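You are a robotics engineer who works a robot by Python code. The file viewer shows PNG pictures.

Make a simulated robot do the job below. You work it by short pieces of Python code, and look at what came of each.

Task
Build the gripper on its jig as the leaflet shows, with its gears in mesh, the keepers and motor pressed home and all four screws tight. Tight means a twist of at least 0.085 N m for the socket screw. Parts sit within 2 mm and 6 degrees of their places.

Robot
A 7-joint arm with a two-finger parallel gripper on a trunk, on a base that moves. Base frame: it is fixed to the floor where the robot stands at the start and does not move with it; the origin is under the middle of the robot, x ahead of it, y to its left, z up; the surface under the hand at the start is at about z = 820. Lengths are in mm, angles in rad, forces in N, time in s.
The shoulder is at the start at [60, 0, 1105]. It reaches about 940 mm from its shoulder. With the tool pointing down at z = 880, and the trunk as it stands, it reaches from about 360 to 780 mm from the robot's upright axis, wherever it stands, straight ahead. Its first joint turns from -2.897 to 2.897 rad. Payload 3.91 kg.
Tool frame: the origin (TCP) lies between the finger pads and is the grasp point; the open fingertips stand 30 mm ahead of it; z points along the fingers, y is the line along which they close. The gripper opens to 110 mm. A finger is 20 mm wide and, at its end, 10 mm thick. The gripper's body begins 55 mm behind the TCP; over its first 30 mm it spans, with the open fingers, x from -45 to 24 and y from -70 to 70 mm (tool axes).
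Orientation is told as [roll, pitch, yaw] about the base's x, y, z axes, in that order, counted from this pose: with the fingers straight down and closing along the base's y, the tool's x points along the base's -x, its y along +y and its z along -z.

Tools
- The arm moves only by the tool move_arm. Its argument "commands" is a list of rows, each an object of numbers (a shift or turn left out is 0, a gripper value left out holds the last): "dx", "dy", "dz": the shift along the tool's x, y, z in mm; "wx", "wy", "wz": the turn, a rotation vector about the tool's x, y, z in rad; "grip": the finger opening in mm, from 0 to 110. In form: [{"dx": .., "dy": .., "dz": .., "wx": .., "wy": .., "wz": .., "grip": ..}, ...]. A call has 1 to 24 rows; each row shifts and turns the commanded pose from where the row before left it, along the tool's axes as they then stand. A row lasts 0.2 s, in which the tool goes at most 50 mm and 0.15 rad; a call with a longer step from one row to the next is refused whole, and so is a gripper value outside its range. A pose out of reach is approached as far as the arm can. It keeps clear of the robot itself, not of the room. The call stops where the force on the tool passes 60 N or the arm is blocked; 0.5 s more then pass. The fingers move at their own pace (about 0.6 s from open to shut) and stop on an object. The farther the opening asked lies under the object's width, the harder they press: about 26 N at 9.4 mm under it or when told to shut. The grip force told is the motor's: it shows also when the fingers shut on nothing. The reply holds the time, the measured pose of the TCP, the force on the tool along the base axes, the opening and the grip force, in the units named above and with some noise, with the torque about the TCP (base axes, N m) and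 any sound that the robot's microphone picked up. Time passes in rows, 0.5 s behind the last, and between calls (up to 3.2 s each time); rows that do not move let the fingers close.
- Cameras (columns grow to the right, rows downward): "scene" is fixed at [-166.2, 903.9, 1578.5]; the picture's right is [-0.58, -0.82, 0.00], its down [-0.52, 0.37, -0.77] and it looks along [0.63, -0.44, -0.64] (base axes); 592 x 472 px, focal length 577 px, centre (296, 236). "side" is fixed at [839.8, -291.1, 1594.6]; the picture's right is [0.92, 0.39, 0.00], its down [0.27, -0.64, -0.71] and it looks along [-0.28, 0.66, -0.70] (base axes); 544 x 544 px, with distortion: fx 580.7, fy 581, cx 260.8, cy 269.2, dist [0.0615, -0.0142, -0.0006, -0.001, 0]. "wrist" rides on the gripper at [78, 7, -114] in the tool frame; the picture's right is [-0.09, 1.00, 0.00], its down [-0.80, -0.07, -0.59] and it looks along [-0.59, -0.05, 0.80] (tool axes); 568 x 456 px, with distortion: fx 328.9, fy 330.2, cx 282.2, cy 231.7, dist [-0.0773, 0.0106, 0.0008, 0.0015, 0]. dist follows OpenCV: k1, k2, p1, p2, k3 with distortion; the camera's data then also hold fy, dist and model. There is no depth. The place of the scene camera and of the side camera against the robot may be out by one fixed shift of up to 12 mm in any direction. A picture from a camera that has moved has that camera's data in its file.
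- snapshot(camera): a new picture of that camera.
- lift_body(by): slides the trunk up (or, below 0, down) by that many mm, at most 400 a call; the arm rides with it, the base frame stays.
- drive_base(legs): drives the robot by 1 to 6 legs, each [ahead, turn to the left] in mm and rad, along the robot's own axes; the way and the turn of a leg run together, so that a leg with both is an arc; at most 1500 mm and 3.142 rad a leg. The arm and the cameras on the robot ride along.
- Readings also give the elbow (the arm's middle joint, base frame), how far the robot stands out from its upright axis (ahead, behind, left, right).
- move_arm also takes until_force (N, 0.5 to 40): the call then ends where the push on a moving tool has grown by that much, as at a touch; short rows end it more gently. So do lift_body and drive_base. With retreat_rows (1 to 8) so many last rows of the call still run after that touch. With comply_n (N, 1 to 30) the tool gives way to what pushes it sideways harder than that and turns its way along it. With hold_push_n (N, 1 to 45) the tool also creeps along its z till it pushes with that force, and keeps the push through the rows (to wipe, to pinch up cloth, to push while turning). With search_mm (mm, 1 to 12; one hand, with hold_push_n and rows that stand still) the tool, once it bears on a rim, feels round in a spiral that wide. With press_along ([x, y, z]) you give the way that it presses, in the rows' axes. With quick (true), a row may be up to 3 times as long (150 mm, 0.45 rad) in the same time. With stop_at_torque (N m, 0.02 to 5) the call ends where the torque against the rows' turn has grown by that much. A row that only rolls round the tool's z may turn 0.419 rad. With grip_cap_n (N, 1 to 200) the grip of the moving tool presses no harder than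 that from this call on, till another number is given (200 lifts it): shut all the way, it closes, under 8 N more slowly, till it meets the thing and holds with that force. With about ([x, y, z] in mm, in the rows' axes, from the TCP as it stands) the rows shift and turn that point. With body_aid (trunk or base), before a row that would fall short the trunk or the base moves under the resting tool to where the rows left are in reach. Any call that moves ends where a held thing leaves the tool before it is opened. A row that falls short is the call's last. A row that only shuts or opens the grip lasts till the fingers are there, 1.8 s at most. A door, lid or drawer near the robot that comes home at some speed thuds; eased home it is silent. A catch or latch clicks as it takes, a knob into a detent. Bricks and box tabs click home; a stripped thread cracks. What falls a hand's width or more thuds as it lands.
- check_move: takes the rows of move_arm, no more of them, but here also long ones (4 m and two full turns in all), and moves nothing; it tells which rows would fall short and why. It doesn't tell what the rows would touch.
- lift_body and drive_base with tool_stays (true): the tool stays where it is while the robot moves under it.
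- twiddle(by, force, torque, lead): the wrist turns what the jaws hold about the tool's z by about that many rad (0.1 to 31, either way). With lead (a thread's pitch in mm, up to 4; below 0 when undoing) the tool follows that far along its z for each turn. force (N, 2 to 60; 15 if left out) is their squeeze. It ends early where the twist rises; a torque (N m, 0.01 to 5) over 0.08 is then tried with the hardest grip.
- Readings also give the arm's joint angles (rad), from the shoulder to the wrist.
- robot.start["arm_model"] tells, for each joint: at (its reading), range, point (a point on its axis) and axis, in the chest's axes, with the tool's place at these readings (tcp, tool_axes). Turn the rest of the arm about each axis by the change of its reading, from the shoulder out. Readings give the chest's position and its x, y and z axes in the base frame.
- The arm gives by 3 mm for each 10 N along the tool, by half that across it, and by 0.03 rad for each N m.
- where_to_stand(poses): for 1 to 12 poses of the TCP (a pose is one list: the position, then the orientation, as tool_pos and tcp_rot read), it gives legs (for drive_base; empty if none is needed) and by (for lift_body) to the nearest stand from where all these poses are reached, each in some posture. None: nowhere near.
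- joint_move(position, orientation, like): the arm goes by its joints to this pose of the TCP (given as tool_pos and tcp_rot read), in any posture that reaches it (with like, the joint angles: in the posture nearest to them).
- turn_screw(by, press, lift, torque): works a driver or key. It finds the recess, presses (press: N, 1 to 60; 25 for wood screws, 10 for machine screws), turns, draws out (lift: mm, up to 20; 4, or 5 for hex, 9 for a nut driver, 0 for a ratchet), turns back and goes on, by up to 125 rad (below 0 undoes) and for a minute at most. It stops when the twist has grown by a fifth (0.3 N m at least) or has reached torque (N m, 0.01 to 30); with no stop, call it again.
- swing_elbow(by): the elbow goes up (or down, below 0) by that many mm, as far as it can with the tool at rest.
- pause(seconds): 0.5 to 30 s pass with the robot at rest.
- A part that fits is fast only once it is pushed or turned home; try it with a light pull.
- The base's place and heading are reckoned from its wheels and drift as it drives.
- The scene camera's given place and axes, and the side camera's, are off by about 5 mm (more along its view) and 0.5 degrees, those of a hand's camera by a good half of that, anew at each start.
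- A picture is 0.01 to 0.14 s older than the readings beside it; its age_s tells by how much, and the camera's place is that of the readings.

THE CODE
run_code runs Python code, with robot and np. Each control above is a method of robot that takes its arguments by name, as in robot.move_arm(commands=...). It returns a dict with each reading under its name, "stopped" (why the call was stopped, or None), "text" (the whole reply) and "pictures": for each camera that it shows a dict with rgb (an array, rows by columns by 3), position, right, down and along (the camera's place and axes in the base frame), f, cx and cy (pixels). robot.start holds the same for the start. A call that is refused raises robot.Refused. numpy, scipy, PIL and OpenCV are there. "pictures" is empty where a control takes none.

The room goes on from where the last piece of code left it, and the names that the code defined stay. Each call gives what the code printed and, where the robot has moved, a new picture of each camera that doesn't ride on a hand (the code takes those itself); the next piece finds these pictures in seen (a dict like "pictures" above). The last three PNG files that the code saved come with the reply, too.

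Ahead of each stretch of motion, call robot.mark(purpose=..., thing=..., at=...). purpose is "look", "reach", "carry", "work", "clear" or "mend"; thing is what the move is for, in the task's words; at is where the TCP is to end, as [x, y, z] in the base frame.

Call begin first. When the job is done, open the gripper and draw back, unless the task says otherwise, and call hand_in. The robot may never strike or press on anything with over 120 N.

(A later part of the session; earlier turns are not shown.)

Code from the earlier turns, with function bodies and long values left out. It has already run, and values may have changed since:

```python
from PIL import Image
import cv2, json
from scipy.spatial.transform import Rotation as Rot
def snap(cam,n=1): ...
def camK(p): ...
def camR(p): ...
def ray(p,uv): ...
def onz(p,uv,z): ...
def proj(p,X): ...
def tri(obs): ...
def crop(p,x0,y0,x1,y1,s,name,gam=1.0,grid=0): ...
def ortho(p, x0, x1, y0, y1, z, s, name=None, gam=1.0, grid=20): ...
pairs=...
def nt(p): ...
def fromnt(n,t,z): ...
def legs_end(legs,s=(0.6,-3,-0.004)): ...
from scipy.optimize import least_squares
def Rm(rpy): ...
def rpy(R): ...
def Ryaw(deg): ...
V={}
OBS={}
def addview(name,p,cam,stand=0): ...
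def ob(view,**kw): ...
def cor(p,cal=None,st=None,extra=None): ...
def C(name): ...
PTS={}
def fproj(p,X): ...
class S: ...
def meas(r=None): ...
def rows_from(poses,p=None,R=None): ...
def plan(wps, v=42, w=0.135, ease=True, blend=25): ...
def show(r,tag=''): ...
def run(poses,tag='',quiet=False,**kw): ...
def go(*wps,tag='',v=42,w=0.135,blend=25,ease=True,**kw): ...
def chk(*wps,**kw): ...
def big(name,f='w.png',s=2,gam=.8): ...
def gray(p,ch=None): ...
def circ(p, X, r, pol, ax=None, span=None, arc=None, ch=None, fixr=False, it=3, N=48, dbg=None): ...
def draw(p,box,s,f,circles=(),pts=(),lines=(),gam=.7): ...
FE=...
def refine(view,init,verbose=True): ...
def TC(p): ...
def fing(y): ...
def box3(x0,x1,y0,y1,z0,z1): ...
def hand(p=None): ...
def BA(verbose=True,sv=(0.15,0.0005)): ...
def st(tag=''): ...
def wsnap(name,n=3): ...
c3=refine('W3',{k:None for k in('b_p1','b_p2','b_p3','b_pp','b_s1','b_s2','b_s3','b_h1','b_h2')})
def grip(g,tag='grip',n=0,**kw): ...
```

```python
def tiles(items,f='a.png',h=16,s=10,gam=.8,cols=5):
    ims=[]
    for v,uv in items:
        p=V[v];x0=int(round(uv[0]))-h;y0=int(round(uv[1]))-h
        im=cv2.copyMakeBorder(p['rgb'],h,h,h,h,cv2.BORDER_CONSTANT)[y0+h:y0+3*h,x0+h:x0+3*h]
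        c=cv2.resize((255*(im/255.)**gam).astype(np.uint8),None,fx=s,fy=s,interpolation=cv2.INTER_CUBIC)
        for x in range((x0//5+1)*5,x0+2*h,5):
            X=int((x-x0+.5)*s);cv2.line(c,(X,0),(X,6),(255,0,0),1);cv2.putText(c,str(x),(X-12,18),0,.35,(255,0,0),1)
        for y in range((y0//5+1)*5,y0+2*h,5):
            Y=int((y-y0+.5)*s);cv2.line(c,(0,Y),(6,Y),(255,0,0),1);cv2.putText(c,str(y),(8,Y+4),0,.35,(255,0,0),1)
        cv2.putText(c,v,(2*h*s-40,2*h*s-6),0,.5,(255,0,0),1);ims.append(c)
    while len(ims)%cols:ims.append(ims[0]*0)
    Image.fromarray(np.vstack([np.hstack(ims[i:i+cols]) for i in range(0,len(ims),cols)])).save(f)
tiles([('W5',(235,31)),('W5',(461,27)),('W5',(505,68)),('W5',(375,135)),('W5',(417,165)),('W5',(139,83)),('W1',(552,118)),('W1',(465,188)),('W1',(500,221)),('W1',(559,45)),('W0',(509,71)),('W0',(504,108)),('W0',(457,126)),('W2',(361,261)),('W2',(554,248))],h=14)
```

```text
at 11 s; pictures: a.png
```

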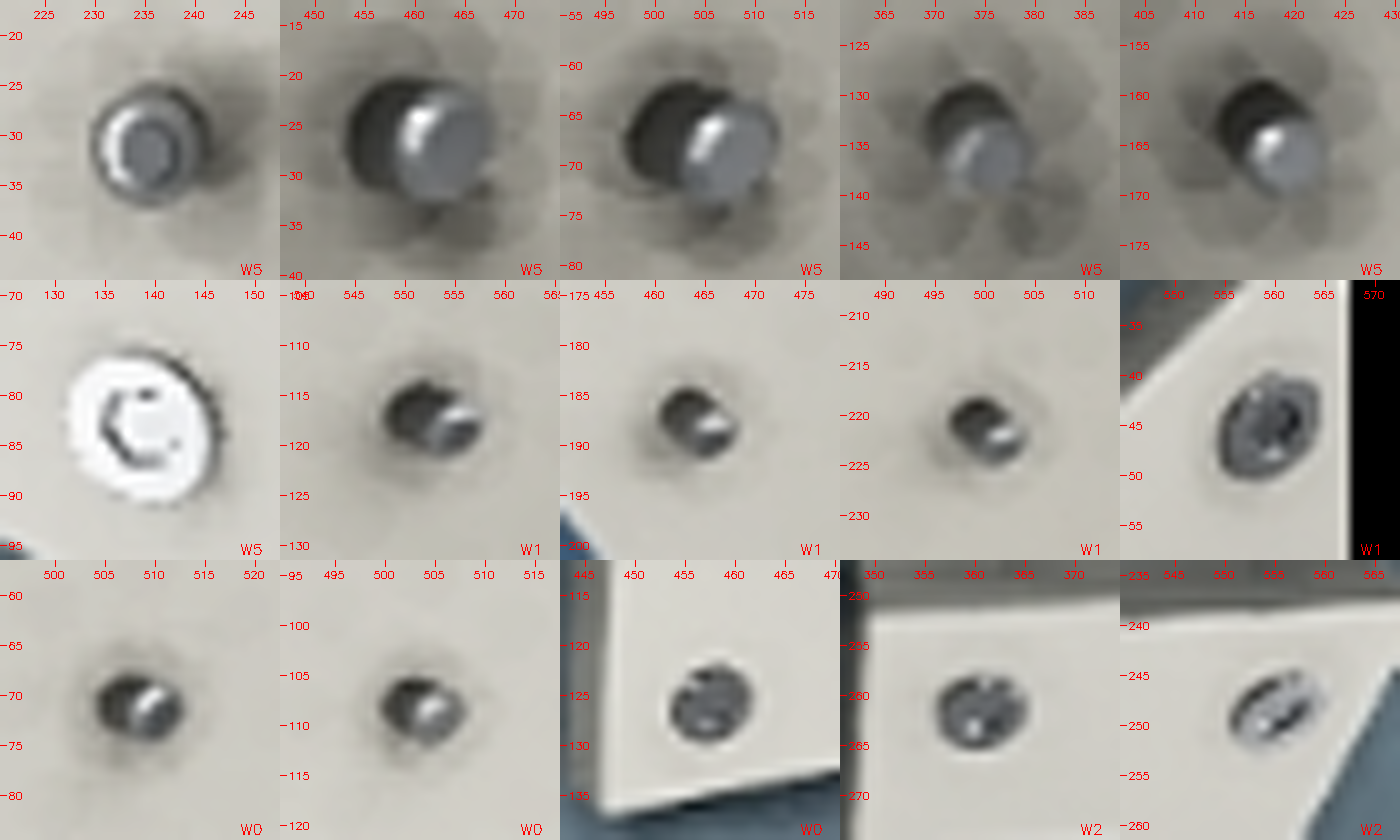

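```python
ob('W5',pinE=(235.5,31.1),pinD=(460.7,26.6),pinC=(505,67.9),pinB=(374.4,134.7),pinA=(417.8,164.6),screwNR=(138.6,83.2))
ob('W1',pinE=(552.8,117.5),pinB=(464.4,187.8),pinA=(500.2,221.7),screwNR=(559.4,45.1));ob('W0',pinB=(508.5,71.1),pinA=(503.8,108.3),screwFR=(457.6,125.8));ob('W2',screwNR=(555.1,248.3),screwFR=(360.6,261.6))
for k in 'ABCDEF': ob('SC0',**{'pin'+k:pairs['pin'+k][0]});ob('SD0',**{'pin'+k:np.array(pairs['pin'+k][1])+[0,.3]})
FE.update(bl_1=(3.5,-1),bl_2=(3.5,-1),c_s1=(3.2,-1),c_s2=(3.2,-1))
refine('W5',dict(bl_2=(71.5,159),bl_1=(111.5,219.5),c_s1=(538.5,230.5),c_s2=(524,262.5)))
del OBS['k1']['W1']
for k in BA():
    if k[:2] in('pi','sc','bl','b_'):print(k,PTS[k])
# plate in hand
def fitrigid(A,B):
    A=np.array(A);B=np.array(B);a=A.mean(0);b=B.mean(0);u,s,vt=np.linalg.svd((B-b).T@(A-a));D=np.eye(len(a));D[-1,-1]=np.linalg.det(u@vt);R=u@D@vt;return R,b-R@a
def inhand(view,ref,keys):
    tc=TC(V[view]);tp,tR=V[ref]['tp'],V[ref]['tR'];X0=np.array([tR.T@(PTS[k]-tp) for k in keys]);uv=[]
    for k,X in zip(keys,X0):
        Xn,r,res=circ(tc,X,*FE[k]);Xn,r,res=circ(tc,Xn,*FE[k]);uv.append(fproj(tc,Xn[None])[0])
    uv=np.array(uv);c=X0.mean(0)
    T=lambda x,X:(X-c)@Rot.from_rotvec(x[3:]).as_matrix().T+c+x[:3]
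    s=least_squares(lambda x:np.r_[((fproj(tc,T(x,X0))-uv)/.2).ravel(),x[2]/.3,x[3:5]/.01],np.zeros(6))
    print('inhand',s.x[:3],np.degrees(s.x[3:]),'rms',np.sqrt(np.mean(s.fun[:-3]**2))*.2)
    return lambda X:T(s.x,(np.array(X)-tp)@tR)
ks=['b_p1','b_p2','b_p3','b_pp','b_s1','b_s2','b_s3']
T4=inhand('W4','W4',ks);T5=inhand('W5','W4',ks)
print(T4([PTS['b_h1'],PTS['b_h2']]),T5([PTS['b_h1'],PTS['b_h2']]))
```

```text
W5 bl_2 [338.33 126.82 829.02] r 4.00 res 0.04
W5 bl_1 [382.71  95.17 828.76] r 3.94 res 0.08
W5 c_s1 [669.31 316.63 824.78] r 3.14 res 0.11
W5 c_s2 [694.55 290.4  825.47] r 3.15 res 0.05
scene [ 5.63  9.76  8.18 -7.06 -6.09  3.63] +- [2.91 2.54 1.73 2.   2.34 1.83]
side [-8.72 -6.3  -1.69 -2.47  2.85  0.69] +- [1.61 1.97 1.19 2.08 1.72 1.81]
wrist [ 4.75 -2.63  4.88  2.13 -5.64  0.23] +- [0.31 0.29 0.42 1.04 1.18 1.62]
tool [[-0.2, -2.1], [0.5, 0.8], [-1.1, -1.1], [-1.3, 2.3], [-0.5, 0.4], [0.1, 0.5], [0.2, -0.1], [-0.6, -0.2], [-0.5, 0.0], [-0.6, 0.7], [1.2, 0.4]]
SC0 30 rms 0.24 worst pinA 0.67 
SD0 40 rms 0.33 worst pinA 1.50 
W0 19 rms 0.31 worst pinA 1.17 [-0.05 -0.    0.   -0.12  0.33  0.32]
W1 16 rms 15.87 worst pinA 63.48 [-0.03  0.02 -0.09 -0.06  0.07  0.15]
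W2 13 rms 0.17 worst b_p2 0.32 [-0.08  0.04  0.04  0.2   0.16  0.04]
W3 9 rms 0.10 worst b_p2 0.16 [ 0.05 -0.06 -0.03 -0.1  -0.06 -0.07]
W5 10 rms 0.15 worst pinA 0.41 [ 0.11 -0.01  0.11 -0.03 -0.45 -0.25]
screwFR [547.62 235.69 832.33]
screwFL [521.71 409.22 832.29]
screwNR [354.55 206.66 831.9 ]
screwNL [328.61 381.17 831.66]
b_p1 [617.93  62.65 843.13]
b_p2 [612.72  94.54 843.19]
b_p3 [607.33 128.86 843.28]
b_pp [637.1  126.8  832.24]
b_s1 [645.11  66.84 840.19]
b_s2 [671.24  93.17 839.91]
b_s3 [662.53 147.99 840.24]
b_h1 [648.06  85.39 828.04]
b_h2 [638.25 148.22 827.77]
b_p4 [602.47 160.86 842.99]
b_s4 [629.72 164.82 840.12]
bl_1 [382.85  95.51 829.29]
bl_2 [338.51 126.97 829.39]
pinE [384.8  267.65 834.45]
pinD [479.17 352.39 834.82]
pinC [518.39 358.28 835.33]
pinB [490.04 277.6  834.81]
pinA [528.66 283.48 837.23]
pinF [375.19 331.12 834.57]
inhand [ 0.4  -1.13  0.06] [ 0.18 -0.12  0.12] rms 0.07137549287822763
inhand [ 0.64 -0.89 -0.49] [0.5  0.3  0.24] rms 0.38301067454293963
[[ 30.71  -5.74  24.59]
 [-32.88  -5.63  24.65]] [[ 31.06  -5.53  23.85]
 [-32.53  -5.54  24.38]]
at 11 s; pictures: none, as the robot has not moved
```

```python
OBS['pinD']['W1']=OBS['pinA'].pop('W1')
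for k in BA():
    if k[:2] in('pi','sc'):print(k,PTS[k],nt(PTS[k]))
def ang(v):return np.degrees(np.arctan2(v[1],v[0]))
print(ang(PTS['pinF']-PTS['pinE'])-90,ang(PTS['pinC']-PTS['pinA'])-90,ang(PTS['pinD']-PTS['pinB'])-90,ang(PTS['pinA']-PTS['pinB']),ang(PTS['pinC']-PTS['pinD']),ang(PTS['screwFL']-PTS['screwNL']),ang(PTS['screwFR']-PTS['screwNR']),ang(PTS['pinA']+PTS['pinC']-PTS['pinE']-PTS['pinF']))
```

```text
scene [ 7.09  8.5   7.36 -5.56 -4.83  4.79] +- [2.83 2.49 1.7  1.97 2.28 1.77]
side [-6.88 -5.61 -1.87 -3.06  4.75  0.85] +- [1.57 1.91 1.17 2.01 1.67 1.76]
wrist [ 4.5  -2.88  5.11  2.65 -6.47  1.23] +- [0.29 0.28 0.4  1.01 1.12 1.56]
tool [[-0.0, -2.0], [0.6, 1.0], [-0.3, -0.6], [-0.7, 2.8], [-0.8, 0.2], [-0.1, 0.3], [0.4, -0.3], [-0.5, -0.3], [-0.4, 0.0], [-0.5, 0.7], [0.7, -0.0]]
SC0 30 rms 0.21 worst leafTR 0.57 
SD0 40 rms 0.24 worst o_2 0.81 
W0 19 rms 0.15 worst c_s1 0.27 [-0.01 -0.   -0.05 -0.26  0.24  0.27]
W1 16 rms 0.16 worst o_2 0.40 [-0.04 -0.   -0.02  0.09  0.14  0.12]
W2 13 rms 0.16 worst b_p2 0.32 [-0.05  0.03  0.05  0.18  0.11  0.03]
W3 9 rms 0.11 worst b_p2 0.17 [ 0.07 -0.04 -0.04 -0.09 -0.08 -0.09]
W5 10 rms 0.09 worst c_s2 0.14 [ 0.04  0.02  0.05  0.01 -0.19 -0.21]
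screwFR [547.6  235.69 831.98] [575.89 154.17]
screwFL [521.39 409.34 831.99] [575.02 329.78]
screwNR [354.43 206.47 831.6 ] [380.52 153.14]
screwNL [328.21 380.96 831.62] [379.77 329.59]
pinE [384.6  267.5  834.24] [419.19 209.18]
pinD [478.74 352.3  834.67] [524.58 279.5 ]
pinC [518.08 358.3  834.9 ] [564.38 279.76]
pinB [489.88 277.56 834.41] [524.81 203.94]
pinA [529.51 283.44 834.57] [564.88 204.03]
pinF [374.9  330.98 834.46] [418.75 273.39]
8.688024720502483 8.68300097573541 8.478223832940529 8.432829348302246 8.671020421986656 8.355450428367515 8.600537951658037 8.539916714288038
at 11 s; pictures: none, as the robot has not moved
```

```python
JA=8.55;J0=(PTS['pinE']+PTS['pinF'])/2;J0[2]=0
ja=np.array([np.cos(np.radians(JA)),np.sin(np.radians(JA)),0]);jb=np.array([-ja[1],ja[0],0]);EZ=np.array([0,0,1.])
def J(a,b,z=0):return J0+a*ja+b*jb+z*EZ
def toJ(X):X=np.array(X)-J0;return np.stack([X@ja,X@jb,X[...,2]],-1)
h=T4([PTS['b_h1'],PTS['b_h2']]);Rt=Ryaw(JA-90+ang(h[0]-h[1]));print(np.degrees(rpy(Rt)))
tgt=J0-Rt@np.r_[h.mean(0)[:2],0];print(tgt)
r=go((tgt+[0,0,905],Rt),(tgt+[0,0,877],Rt),v=30)
p,R=st();wsnap('W6');big('W6','a.png')
print('holes',toJ(p+h@R.T))
```

```text
[  0.     0.   -81.63]
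[385.39 301.24   0.  ]
 t 12.9 pos [384.3 300.2 876.9] rot [ -0.17  -0.29 -81.65] err [-1.09 -1.04 -0.1 ] [-0.31  0.13 -0.01] F [-0.1, 0.3, -3.1] T [0.0, -0.02, -0.01] open 79.9 26.0 
   > joints allow a turn about the tool's z of: [1.745, -6.109]
 hand [386.15 300.13 877.31] [ -0.12  -0.22 -81.56] hand-cmd [ 0.77 -1.11  0.31] [-0.23  0.08  0.07]
holes [[  0.5   30.5  852.24]
 [  0.58 -33.12 852.46]]
at 13 s; pictures: scene, side, a.png
```

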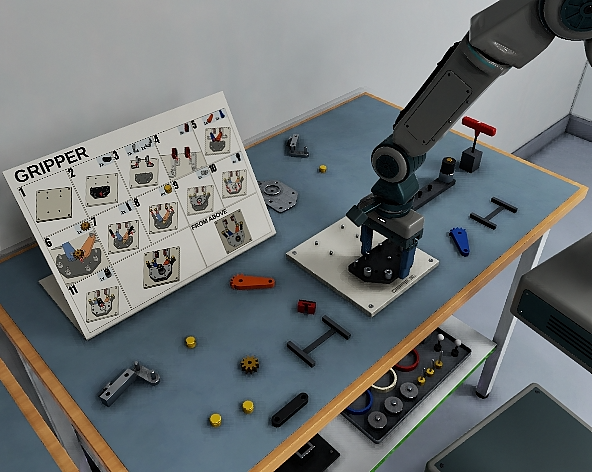

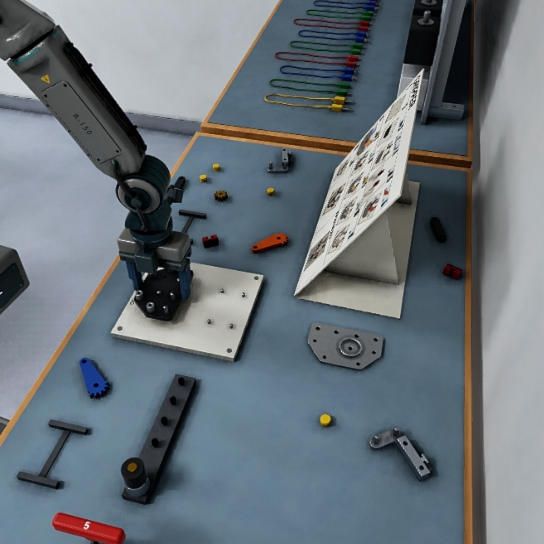

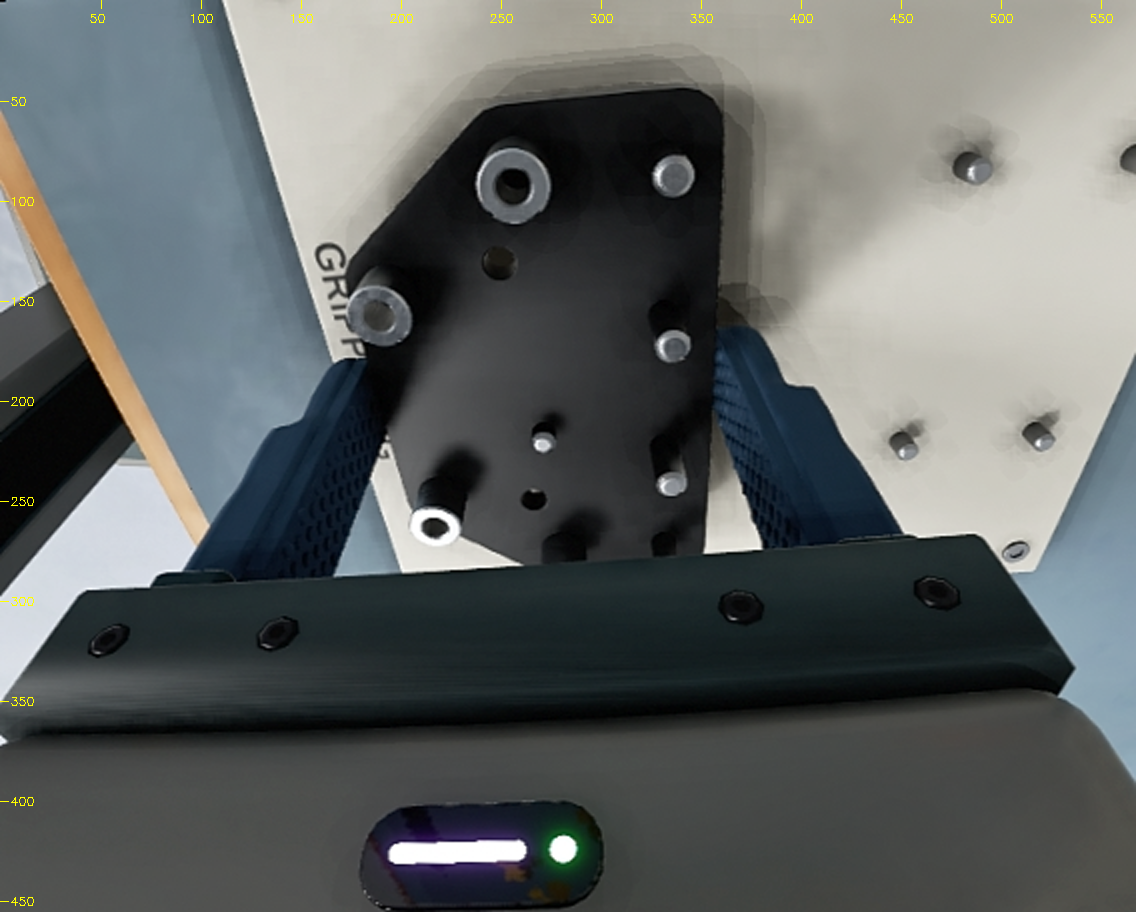

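```python
c=C('W6')
for k in('pinD','pinB','pinA','screwFR'):print(k,fproj(c,PTS[k][None]))
tiles([('W6',(486,83)),('W6',(452,222)),('W6',(520,217)),('W6',(507,275)),('W6',(249,131))],h=14)
```

```text
pinD [[486.51  84.59]]
pinB [[451.48 222.78]]
pinA [[519.22 218.31]]
screwFR [[507.39 275.88]]
at 13 s; pictures: a.png
```

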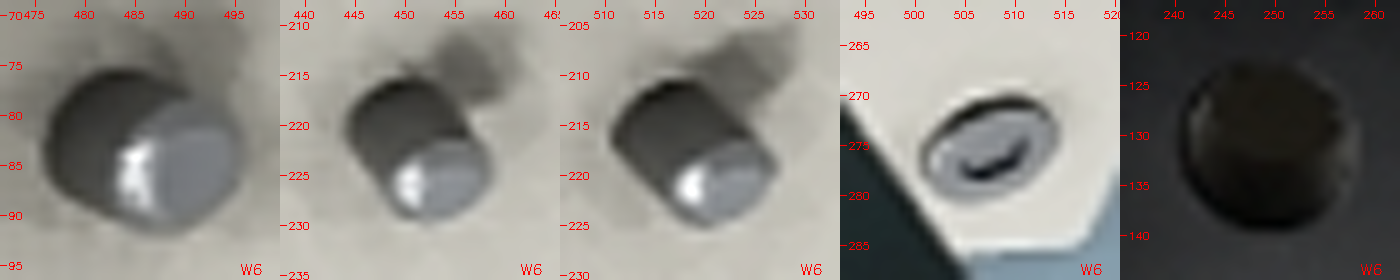

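```python
ob('W6',pinD=(485.7,83.7),pinB=(451.4,222.4),pinA=(518.9,217.8),screwFR=(507.4,275.3))
def down(d,dz,step=3,F=8,tag='down',R=None,**kw):
    # d: lateral correction made in the first row
    n=int(np.ceil(abs(dz)/step));p0=S.p+d;R=S.R if R is None else R
    ps=[(p0+[0,0,-dz*(i+1)/n],R,None) for i in range(n)]
    return run(ps,tag,until_force=F,**kw)
r=down(-0.5*ja+1.2*jb,16.5,step=2.5,F=8)
p,R=st();print('holes',toJ(p+h@R.T))
```

```text
down t 15.0 pos [385.1 302.  863.3] rot [ -0.06  -0.17 -81.65] err [ 0.39 -0.35  2.8 ] [-0.18  0.03 -0.01] F [0.2, -0.3, -2.8] T [0.04, -0.02, 0.0] open 79.9 25.7 STOP: stopped in row 7: the force on the tool changed by as much as was asked; the commanded pose now lies on the row's line, as far along as the tool got
   > joints allow a turn about the tool's z of: [1.745, -6.109]
   > stopped in row 7: the force on the tool changed by as much as was asked; the commanded pose now lies on the row's line, as far along as the tool got
 hand [384.76 301.56 863.88] [ -0.02  -0.06 -81.59] hand-cmd [-0.34 -0.44  0.58] [ 0.12 -0.02  0.06]
holes [[ -0.6   32.19 838.89]
 [ -0.56 -31.42 838.94]]
at 15 s; pictures: scene, side
```

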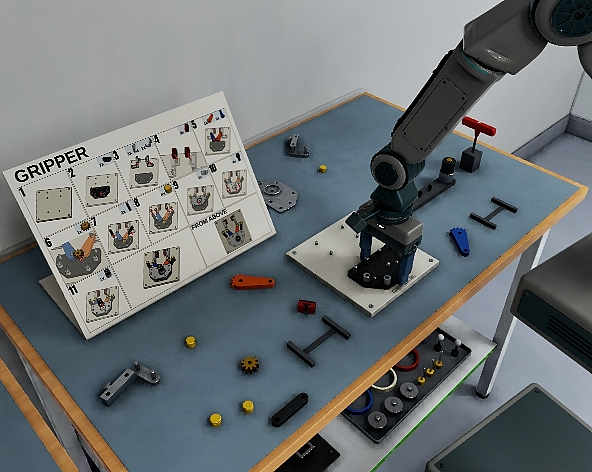

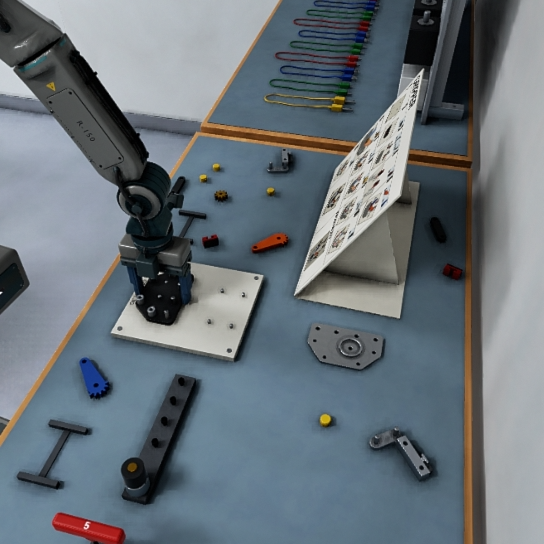

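```python
def run(poses,tag='',quiet=False,**kw):
    r=None
    k=int(np.ceil(len(poses)/24));sz=int(np.ceil(len(poses)/k))
    for i in range(0,len(poses),sz):
        ch=poses[i:i+sz]
        r=robot.move_arm(commands=rows_from(ch),**kw);S.last=r
        S.p,S.R=ch[-1][0].copy(),ch[-1][1].copy()
        for c in ch:
            if c[2] is not None:S.g=c[2]
        if not quiet or r['stopped']: show(r,tag)
        if r['stopped'] or 'hold_push_n' in kw or 'comply_n' in kw:
            S.p,S.R=hand()
            if r['stopped']: break
    return r
def show(r,tag=''):
    p,R=hand()
    print(tag,'t',r['t'],'pos',p,'rot',np.degrees(rpy(R)),'err',p-S.p,'F',r['ft_force'],'T',r['ft_torque'],'open',r['opening'],r['grasp_force'],'STOP: '+str(r['stopped'])[:150] if r['stopped'] else '')
    known=('t:','tool_pos','tcp_rot','ft_force','ft_torque','opening','grasp_force','joint angles','elbow','trunk travel','robot x','stands out','chest ','joints allow','stopped in row')
    for l in r['text'].split('\n'):
        if l.strip() and not l.startswith(known): print('   >',l)
robot.mark(purpose='clear',thing='base plate',at=[400,290,960])
grip(94)
r=go((S.p+[0,0,40],),([400,290,960],Ryaw(-60)))
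wsnap('W7');big('W7','a.png')
TH=np.radians(8.55);nv=ja.copy();tv=jb.copy()
c=C('SC0')
f=lambda uv,z:np.r_[nt(onz(c,uv,z)),z]
print('table FR corner',f((588,188),820),'BR',f((367,92.5),820),'front',f((300,438),820),f((520,247),820))
print('leg foot',f((475.6,390.8),10),f((485.6,395.3),10),f((489,391),10))
for z in(240,260,280,300):print('shelf',f((496.5,344.3),z),f((440,401.3),z),'leg edge at shelf',f((492.2,340.5),z))
for z in(200,220,240,260):print('base',onz(c,(533.5,382.5),z),onz(c,(425,463),z),onz(c,(537,391.2),z),onz(c,(441.7,465.2),z))
```

```text
grip t 15.7 pos [384.25 301.04 863.7 ] rot [ -0.02  -0.07 -81.59] err [-0.85 -0.96  0.4 ] F [0.5, 0.2, 0.3] T [-0.02, -0.02, -0.01] open 93.7 0.1 
   > mean force: [-0.27, 0.28, -0.52]
 t 17.1 pos [399.64 288.37 960.75] rot [  0.23   0.09 -59.87] err [-0.36 -1.63  0.75] F [0.6, 0.9, 0.0] T [0.01, 0.0, 0.0] open 93.7 0.0 
table FR corner [ 286.92 -325.83  820.  ] BR [ 956.64 -331.11  820.  ] front [286.38 591.06 820.  ] [286.78 -22.84 820.  ]
leg foot [ 366.18 -284.37   10.  ] [ 334.66 -292.81   10.  ] [ 336.04 -315.06   10.  ]
shelf [ 355.3  -294.26  240.  ] [354.42  -8.58 240.  ] leg edge at shelf [ 371.94 -297.81  240.  ]
shelf [ 349.42 -276.06  260.  ] [348.56   5.32 260.  ] leg edge at shelf [ 365.81 -279.56  260.  ]
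shelf [ 343.55 -257.87  280.  ] [342.7   19.21 280.  ] leg edge at shelf [ 359.69 -261.31  280.  ]
shelf [ 337.67 -239.67  300.  ] [336.83  33.1  300.  ] leg edge at shelf [ 353.56 -243.06  300.  ]
base [ 258.33 -247.7   200.  ] [260.42 183.68 200.  ] [ 233.9  -231.04  200.  ] [231.98 153.35 200.  ]
base [ 252.07 -230.94  220.  ] [254.12 194.12 220.  ] [ 227.99 -214.53  220.  ] [226.1  164.24 220.  ]
base [ 245.8  -214.18  240.  ] [247.82 204.57 240.  ] [ 222.08 -198.01  240.  ] [220.22 175.13 240.  ]
base [ 239.53 -197.42  260.  ] [241.52 215.02 260.  ] [ 216.17 -181.5   260.  ] [214.34 186.02 260.  ]
at 17 s; pictures: scene, side, a.png
```

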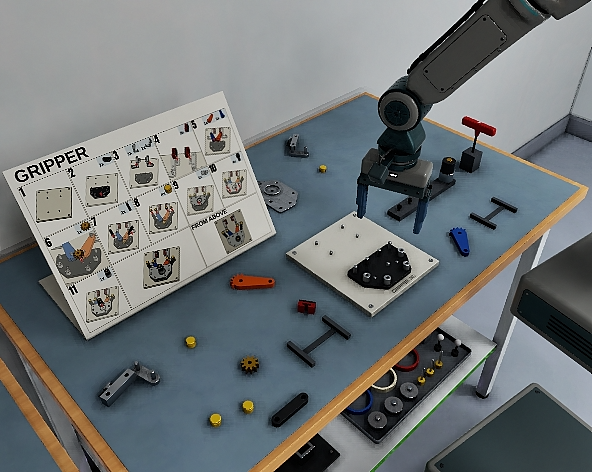

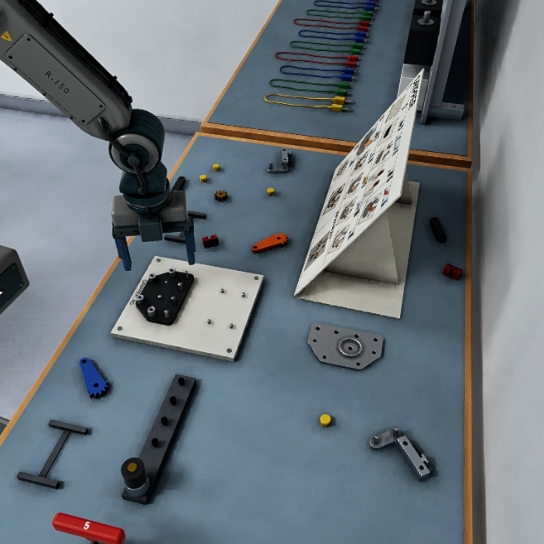

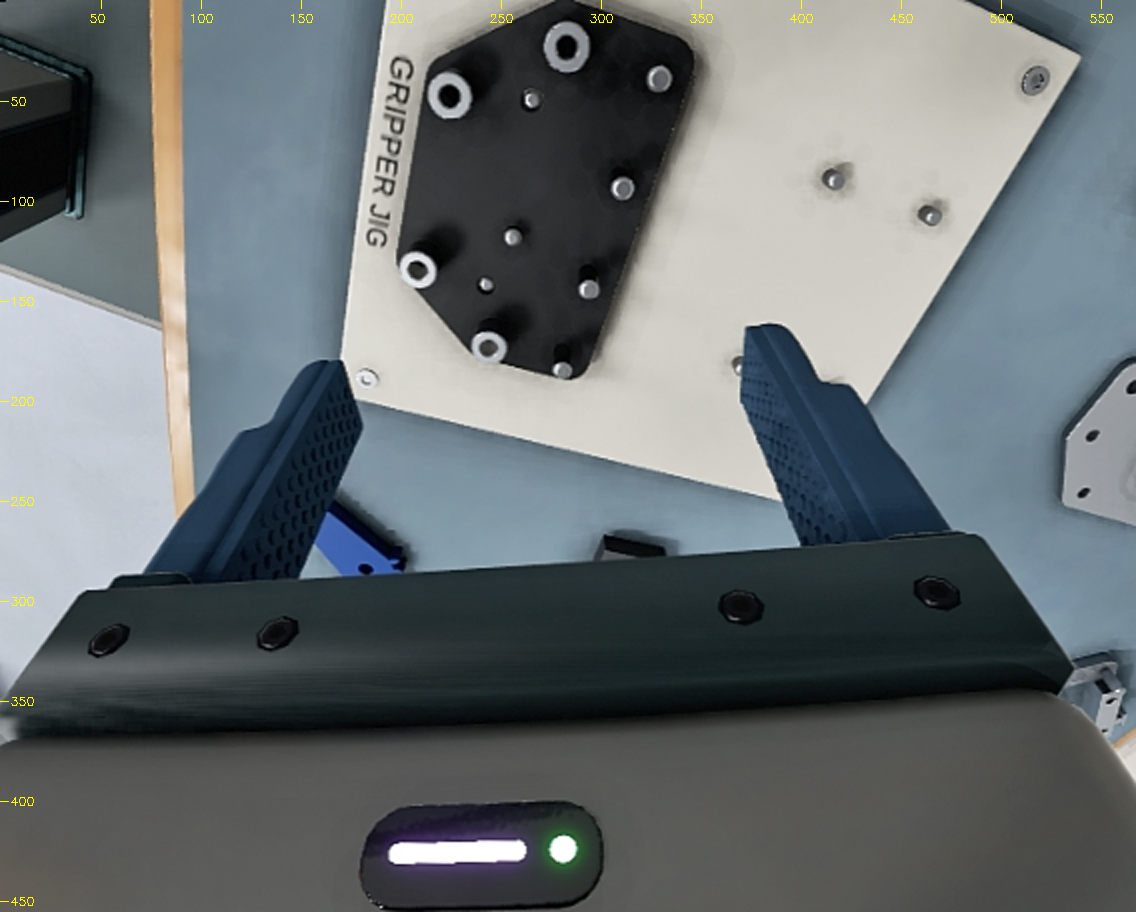

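```python
SD3=snap('side',10);addview('SD3',SD3,'side');SC3=snap('scene',6);addview('SC3',SC3,'scene')
crop(SD3,280,50,500,330,5,'a.png',.6,10)
crop(SD3,415,205,485,295,14,'b.png',.55,5)
c=C('SD3');f=lambda uv,z:np.r_[nt(onz(c,uv,z)),z]
print('back edge',f((470.5,200),820),f((471,300),820),f((471.5,540),820))
crop(SC3,0,230,130,400,7,'c.png',.7,10)
```

```text
back edge [963.8  684.02 820.  ] [965.74 379.94 820.  ] [964.49 -52.64 820.  ]
at 17 s; pictures: a.png, b.png, c.png
```

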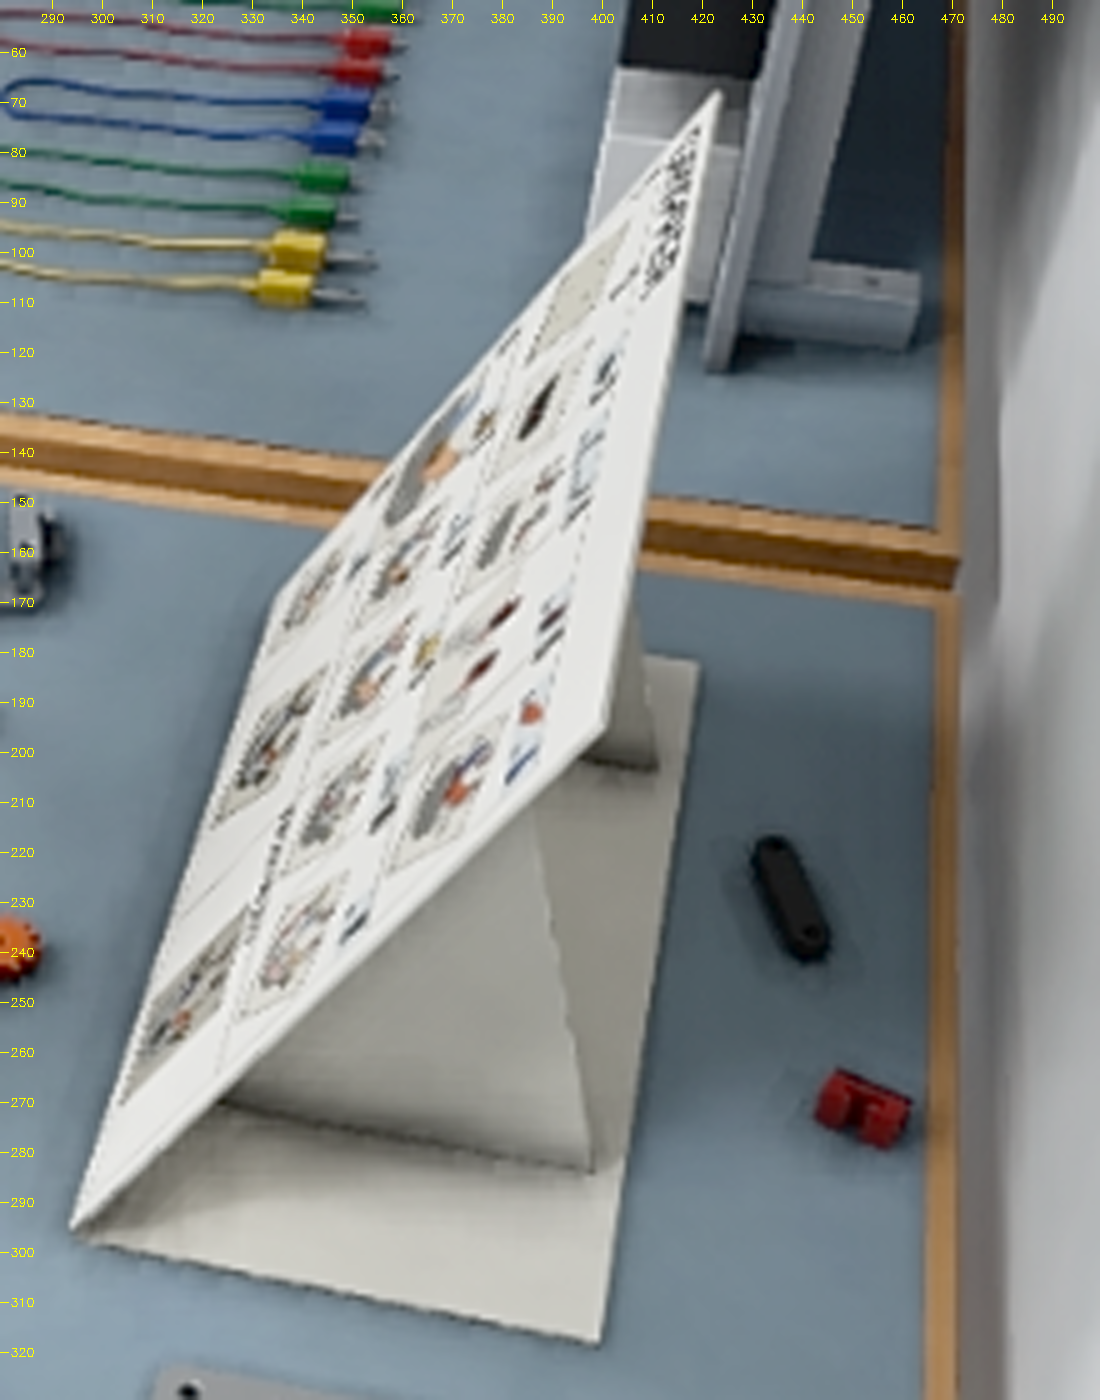

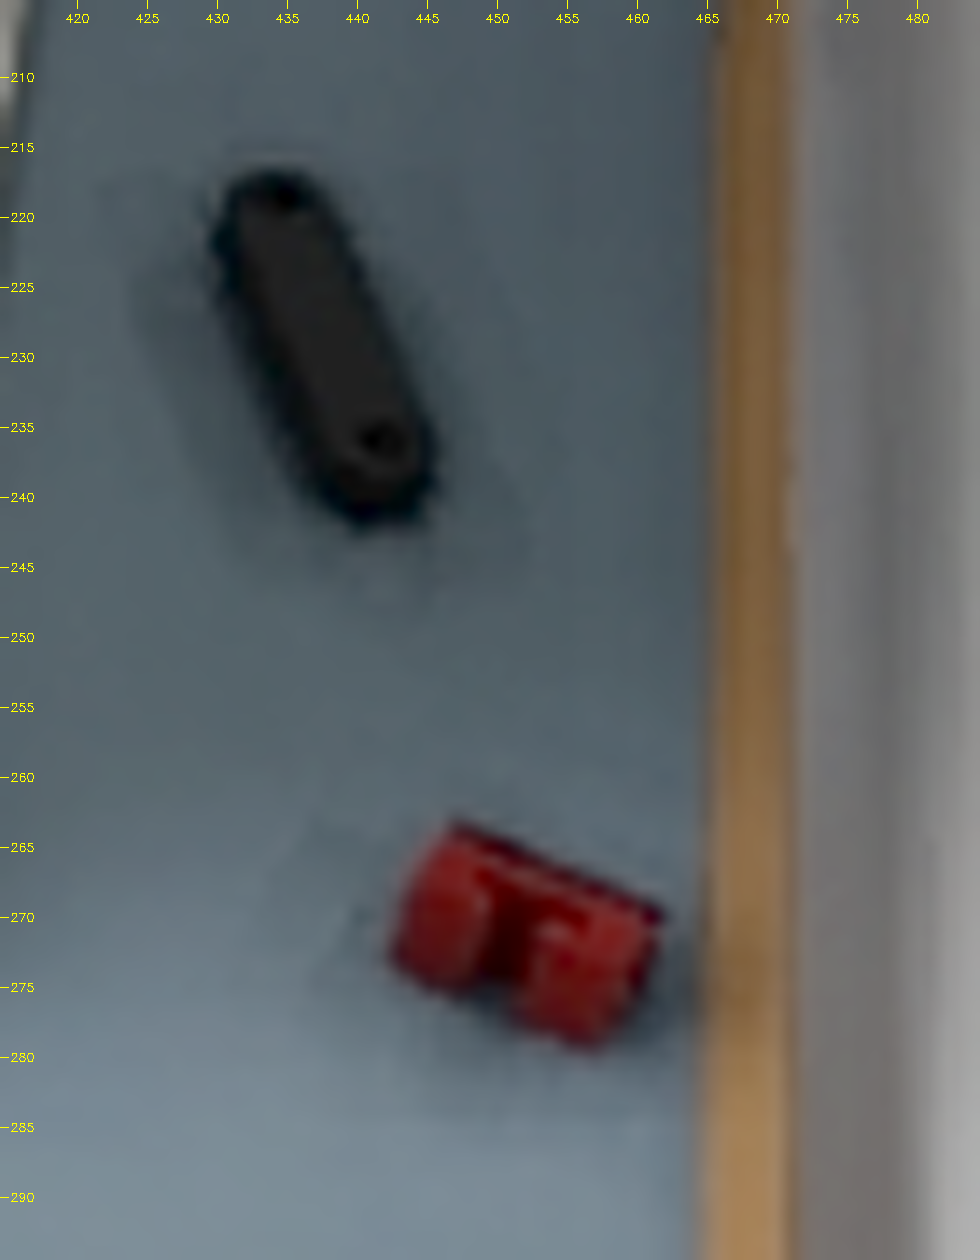

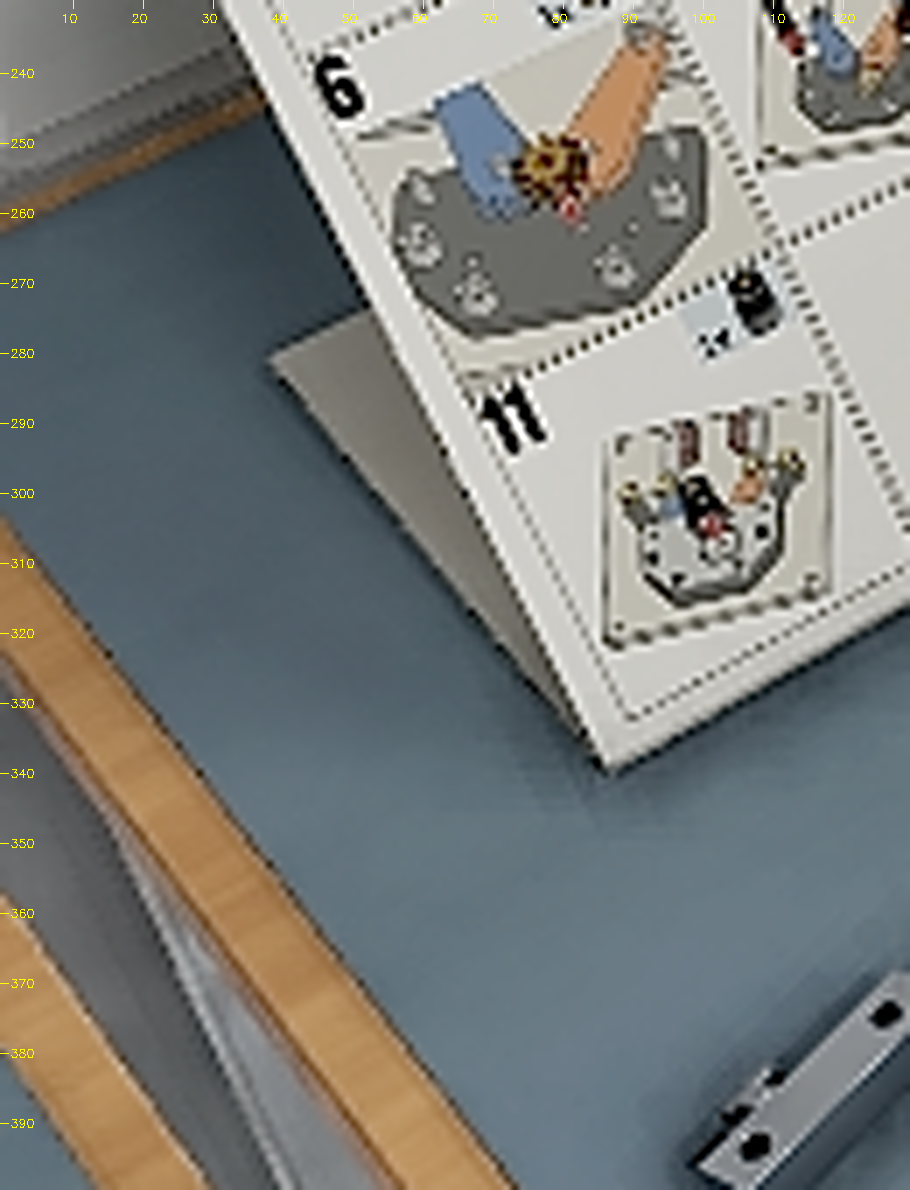

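```python
print('stand base',f((293.5,296.5),821),f((399.5,318.3),821),f((419,182),821))
print('gusset',f((398,283.7),822),f((323,269.5),822),f((410.7,203.5),822))
print('link holes',f((434.8,218.7),828),f((441.6,235.9),828))
print('pad top',f((447,263.3),838),f((462,269.7),838),'bottom',f((442.3,273.5),820),f((457,279.5),820))
for a,b in(((222.5,91),(400.7,194.5)),((2.5,170.5),(423.3,67.7)),((275.5,232.5),(293.5,294.3)),((86.5,339),(334.5,169))):
    X,e=tri([(C('SC0'),a),(C('SD0'),b)]);print(nt(X),X[2],e)
# gusset back edge on plane t=const
t0=f((398,283.7),822)[1]
for uv in((386.5,215),(391,245)):
    v=ray(c,uv)[0];s=(t0-c['position']@tv)/(v@tv);X=c['position']+s*v;print('gusset edge',nt(X),X[2])
crop(SC3,470,60,592,190,8,'a.png',.7,10)
crop(SD3,440,300,544,544,5,'b.png',.7,10)
```

```text
stand base [653.11 307.31 821.  ] [844.99 302.51 821.  ] [852.1  723.15 821.  ]
gusset [834.98 386.86 822.  ] [693.04 389.66 822.  ] [839.91 637.9  822.  ]
link holes [891.38 590.06 828.  ] [906.98 537.92 828.  ]
pad top [918.03 447.62 838.  ] [945.32 436.75 838.  ] bottom [913.6  437.03 820.  ] [940.59 427.41 820.  ]
[803.17 302.68] 1082.4497573677743 [array([-0.58, -0.49]), array([-0.79,  0.62])]
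[810.28 720.49] 1083.6708504124902 [array([-0.3 , -0.28]), array([-0.21,  0.26])]
[652.2  307.75] 825.7387258347275 [array([-0.31, -0.14]), array([-0.34,  0.17])]
[659.89 723.79] 823.8346511846075 [array([0.07, 0.04]), array([ 0.04, -0.03])]
gusset edge [790.88 386.86] 977.0803364741571
gusset edge [808.25 386.86] 912.8603048283819
at 17 s; pictures: a.png, b.png
```

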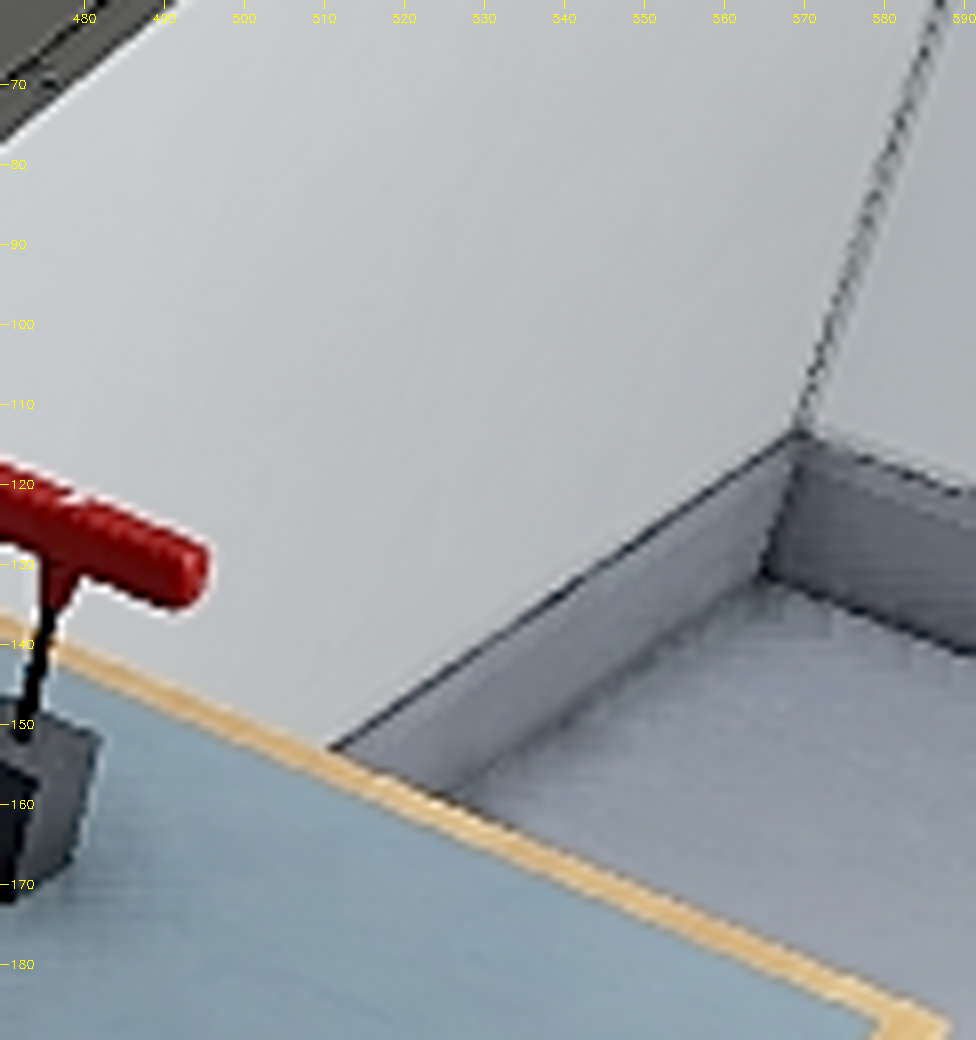

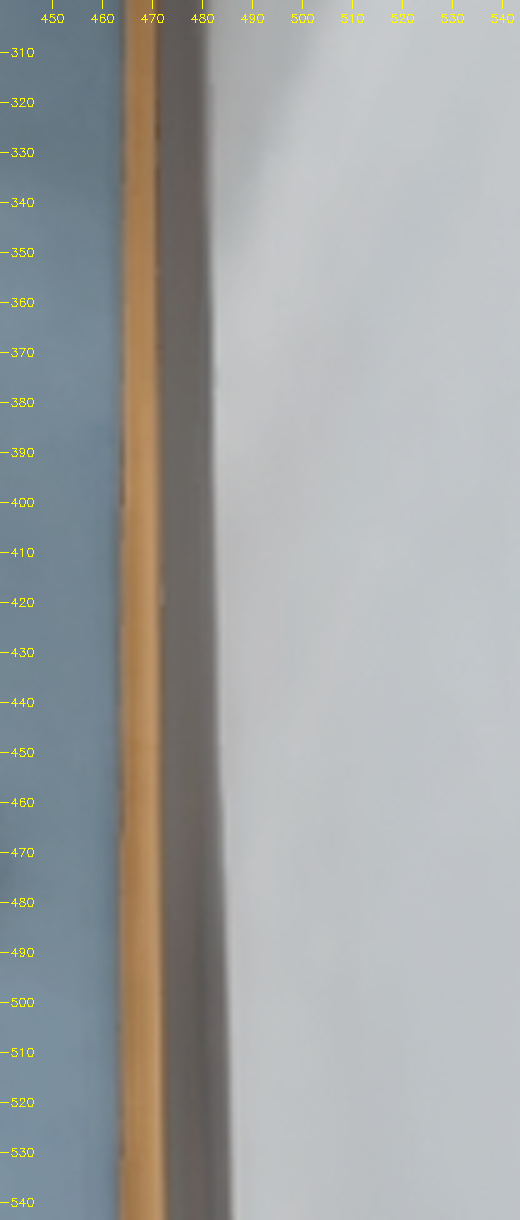

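```python
AM=robot.start['arm_model'];Q0=np.array(AM['at']);JP=np.array(AM['point']);JX=np.array(AM['axis']);JX/=np.linalg.norm(JX,axis=1,keepdims=True);QR=np.array(AM['range'])
TCP0=np.array(AM['tcp']);TR0=np.array(AM['tool_axes']).T
def rod(a,t):
    K=np.array([[0,-a[2],a[1]],[a[2],0,-a[0]],[-a[1],a[0],0]]);return np.eye(3)+np.sin(t)*K+(1-np.cos(t))*K@K
def fk(q,cp,cR):
    R=cR.copy();t=np.array(cp,float);Ts=[]
    for i in range(7):
        Ri=rod(JX[i],q[i]-Q0[i]);t=t+R@(JP[i]-Ri@JP[i]);R=R@Ri;Ts.append((R,t))
    return Ts
def state(r=None):
    r=r or S.last;return np.array(r['joint angles']),np.array(r['chest position']),np.array(r['chest axes']).T
def armpts(q,cp,cR):
    Ts=fk(q,cp,cR);P=lambda i,x:Ts[i][0]@x+Ts[i][1]
    return dict(sh=P(1,JP[1]),el=P(3,JP[3]),wr=P(5,JP[5]),a6=Ts[5][0]@JX[5],a4=Ts[3][0]@JX[3],tcp=P(6,TCP0),R=Ts[6][0]@TR0,Ts=Ts)
def spheres(A,g=30,hand_only=False):
    L=[];wr,el,sh=A['wr'],A['el'],A['sh'];u=(el-wr)/np.linalg.norm(el-wr)
    if not hand_only:
        for s in np.linspace(0,1,7):L.append((*(sh+(el-sh)*s),62))
        for s in np.arange(60,352,22):L.append((*(wr+u*s),42 if s<100 else 48 if s<220 else 54))
        for s in(-18,0,18):L.append((*(wr+A['a6']*s),45))
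        for s in(-48,48):L.append((*(wr+A['a6']*s),14))
    T=lambda x:A['tcp']+A['R']@np.array(x,float)
    L.append((*T([0,0,-160]),44));L.append((*T([0,0,-128]),42))
    for y in(-40,-20,0,20,40):
        for z in(-70,-92):L.append((*T([0,y,z]),29))
    for z in(-70,-92):L.append((*T([-28,0,z]),24))
    L.append((*T([86,7,-125]),26));L.append((*T([55,5,-128]),16))
    for sg in(-1,1):
        for z in(-45,-30,-15,0):L.append((*T([0,sg*(g/2+7),z]),12))
    return np.array(L)
def drawsph(view,sp,box,s,f=None):
    c=C(view);a=np.linspace(0,2*np.pi,25);Ls=[]
    for x in sp:
        v=x[:3]-c['position'];v/=np.linalg.norm(v);e1=np.cross(v,[0,0,1]);e1/=np.linalg.norm(e1);e2=np.cross(v,e1)
        Ls.append(x[:3]+x[3]*(np.cos(a)[:,None]*e1+np.sin(a)[:,None]*e2))
    return draw(c,box,s,f,lines=Ls)
A=armpts(*state());print(A['tcp'],hand()[0],A['el'],S.last['elbow'])
drawsph('SD3',spheres(A,94),(0,0,260,290),4,'a.png');drawsph('SC3',spheres(A,94),(330,0,592,250),4,'b.png');
```

```text
[398.95 288.58 960.72] [399.64 288.37 960.75] [ 183.7   173.67 1420.75] [183.7, 173.3, 1420.9]
at 17 s; pictures: a.png, b.png
```

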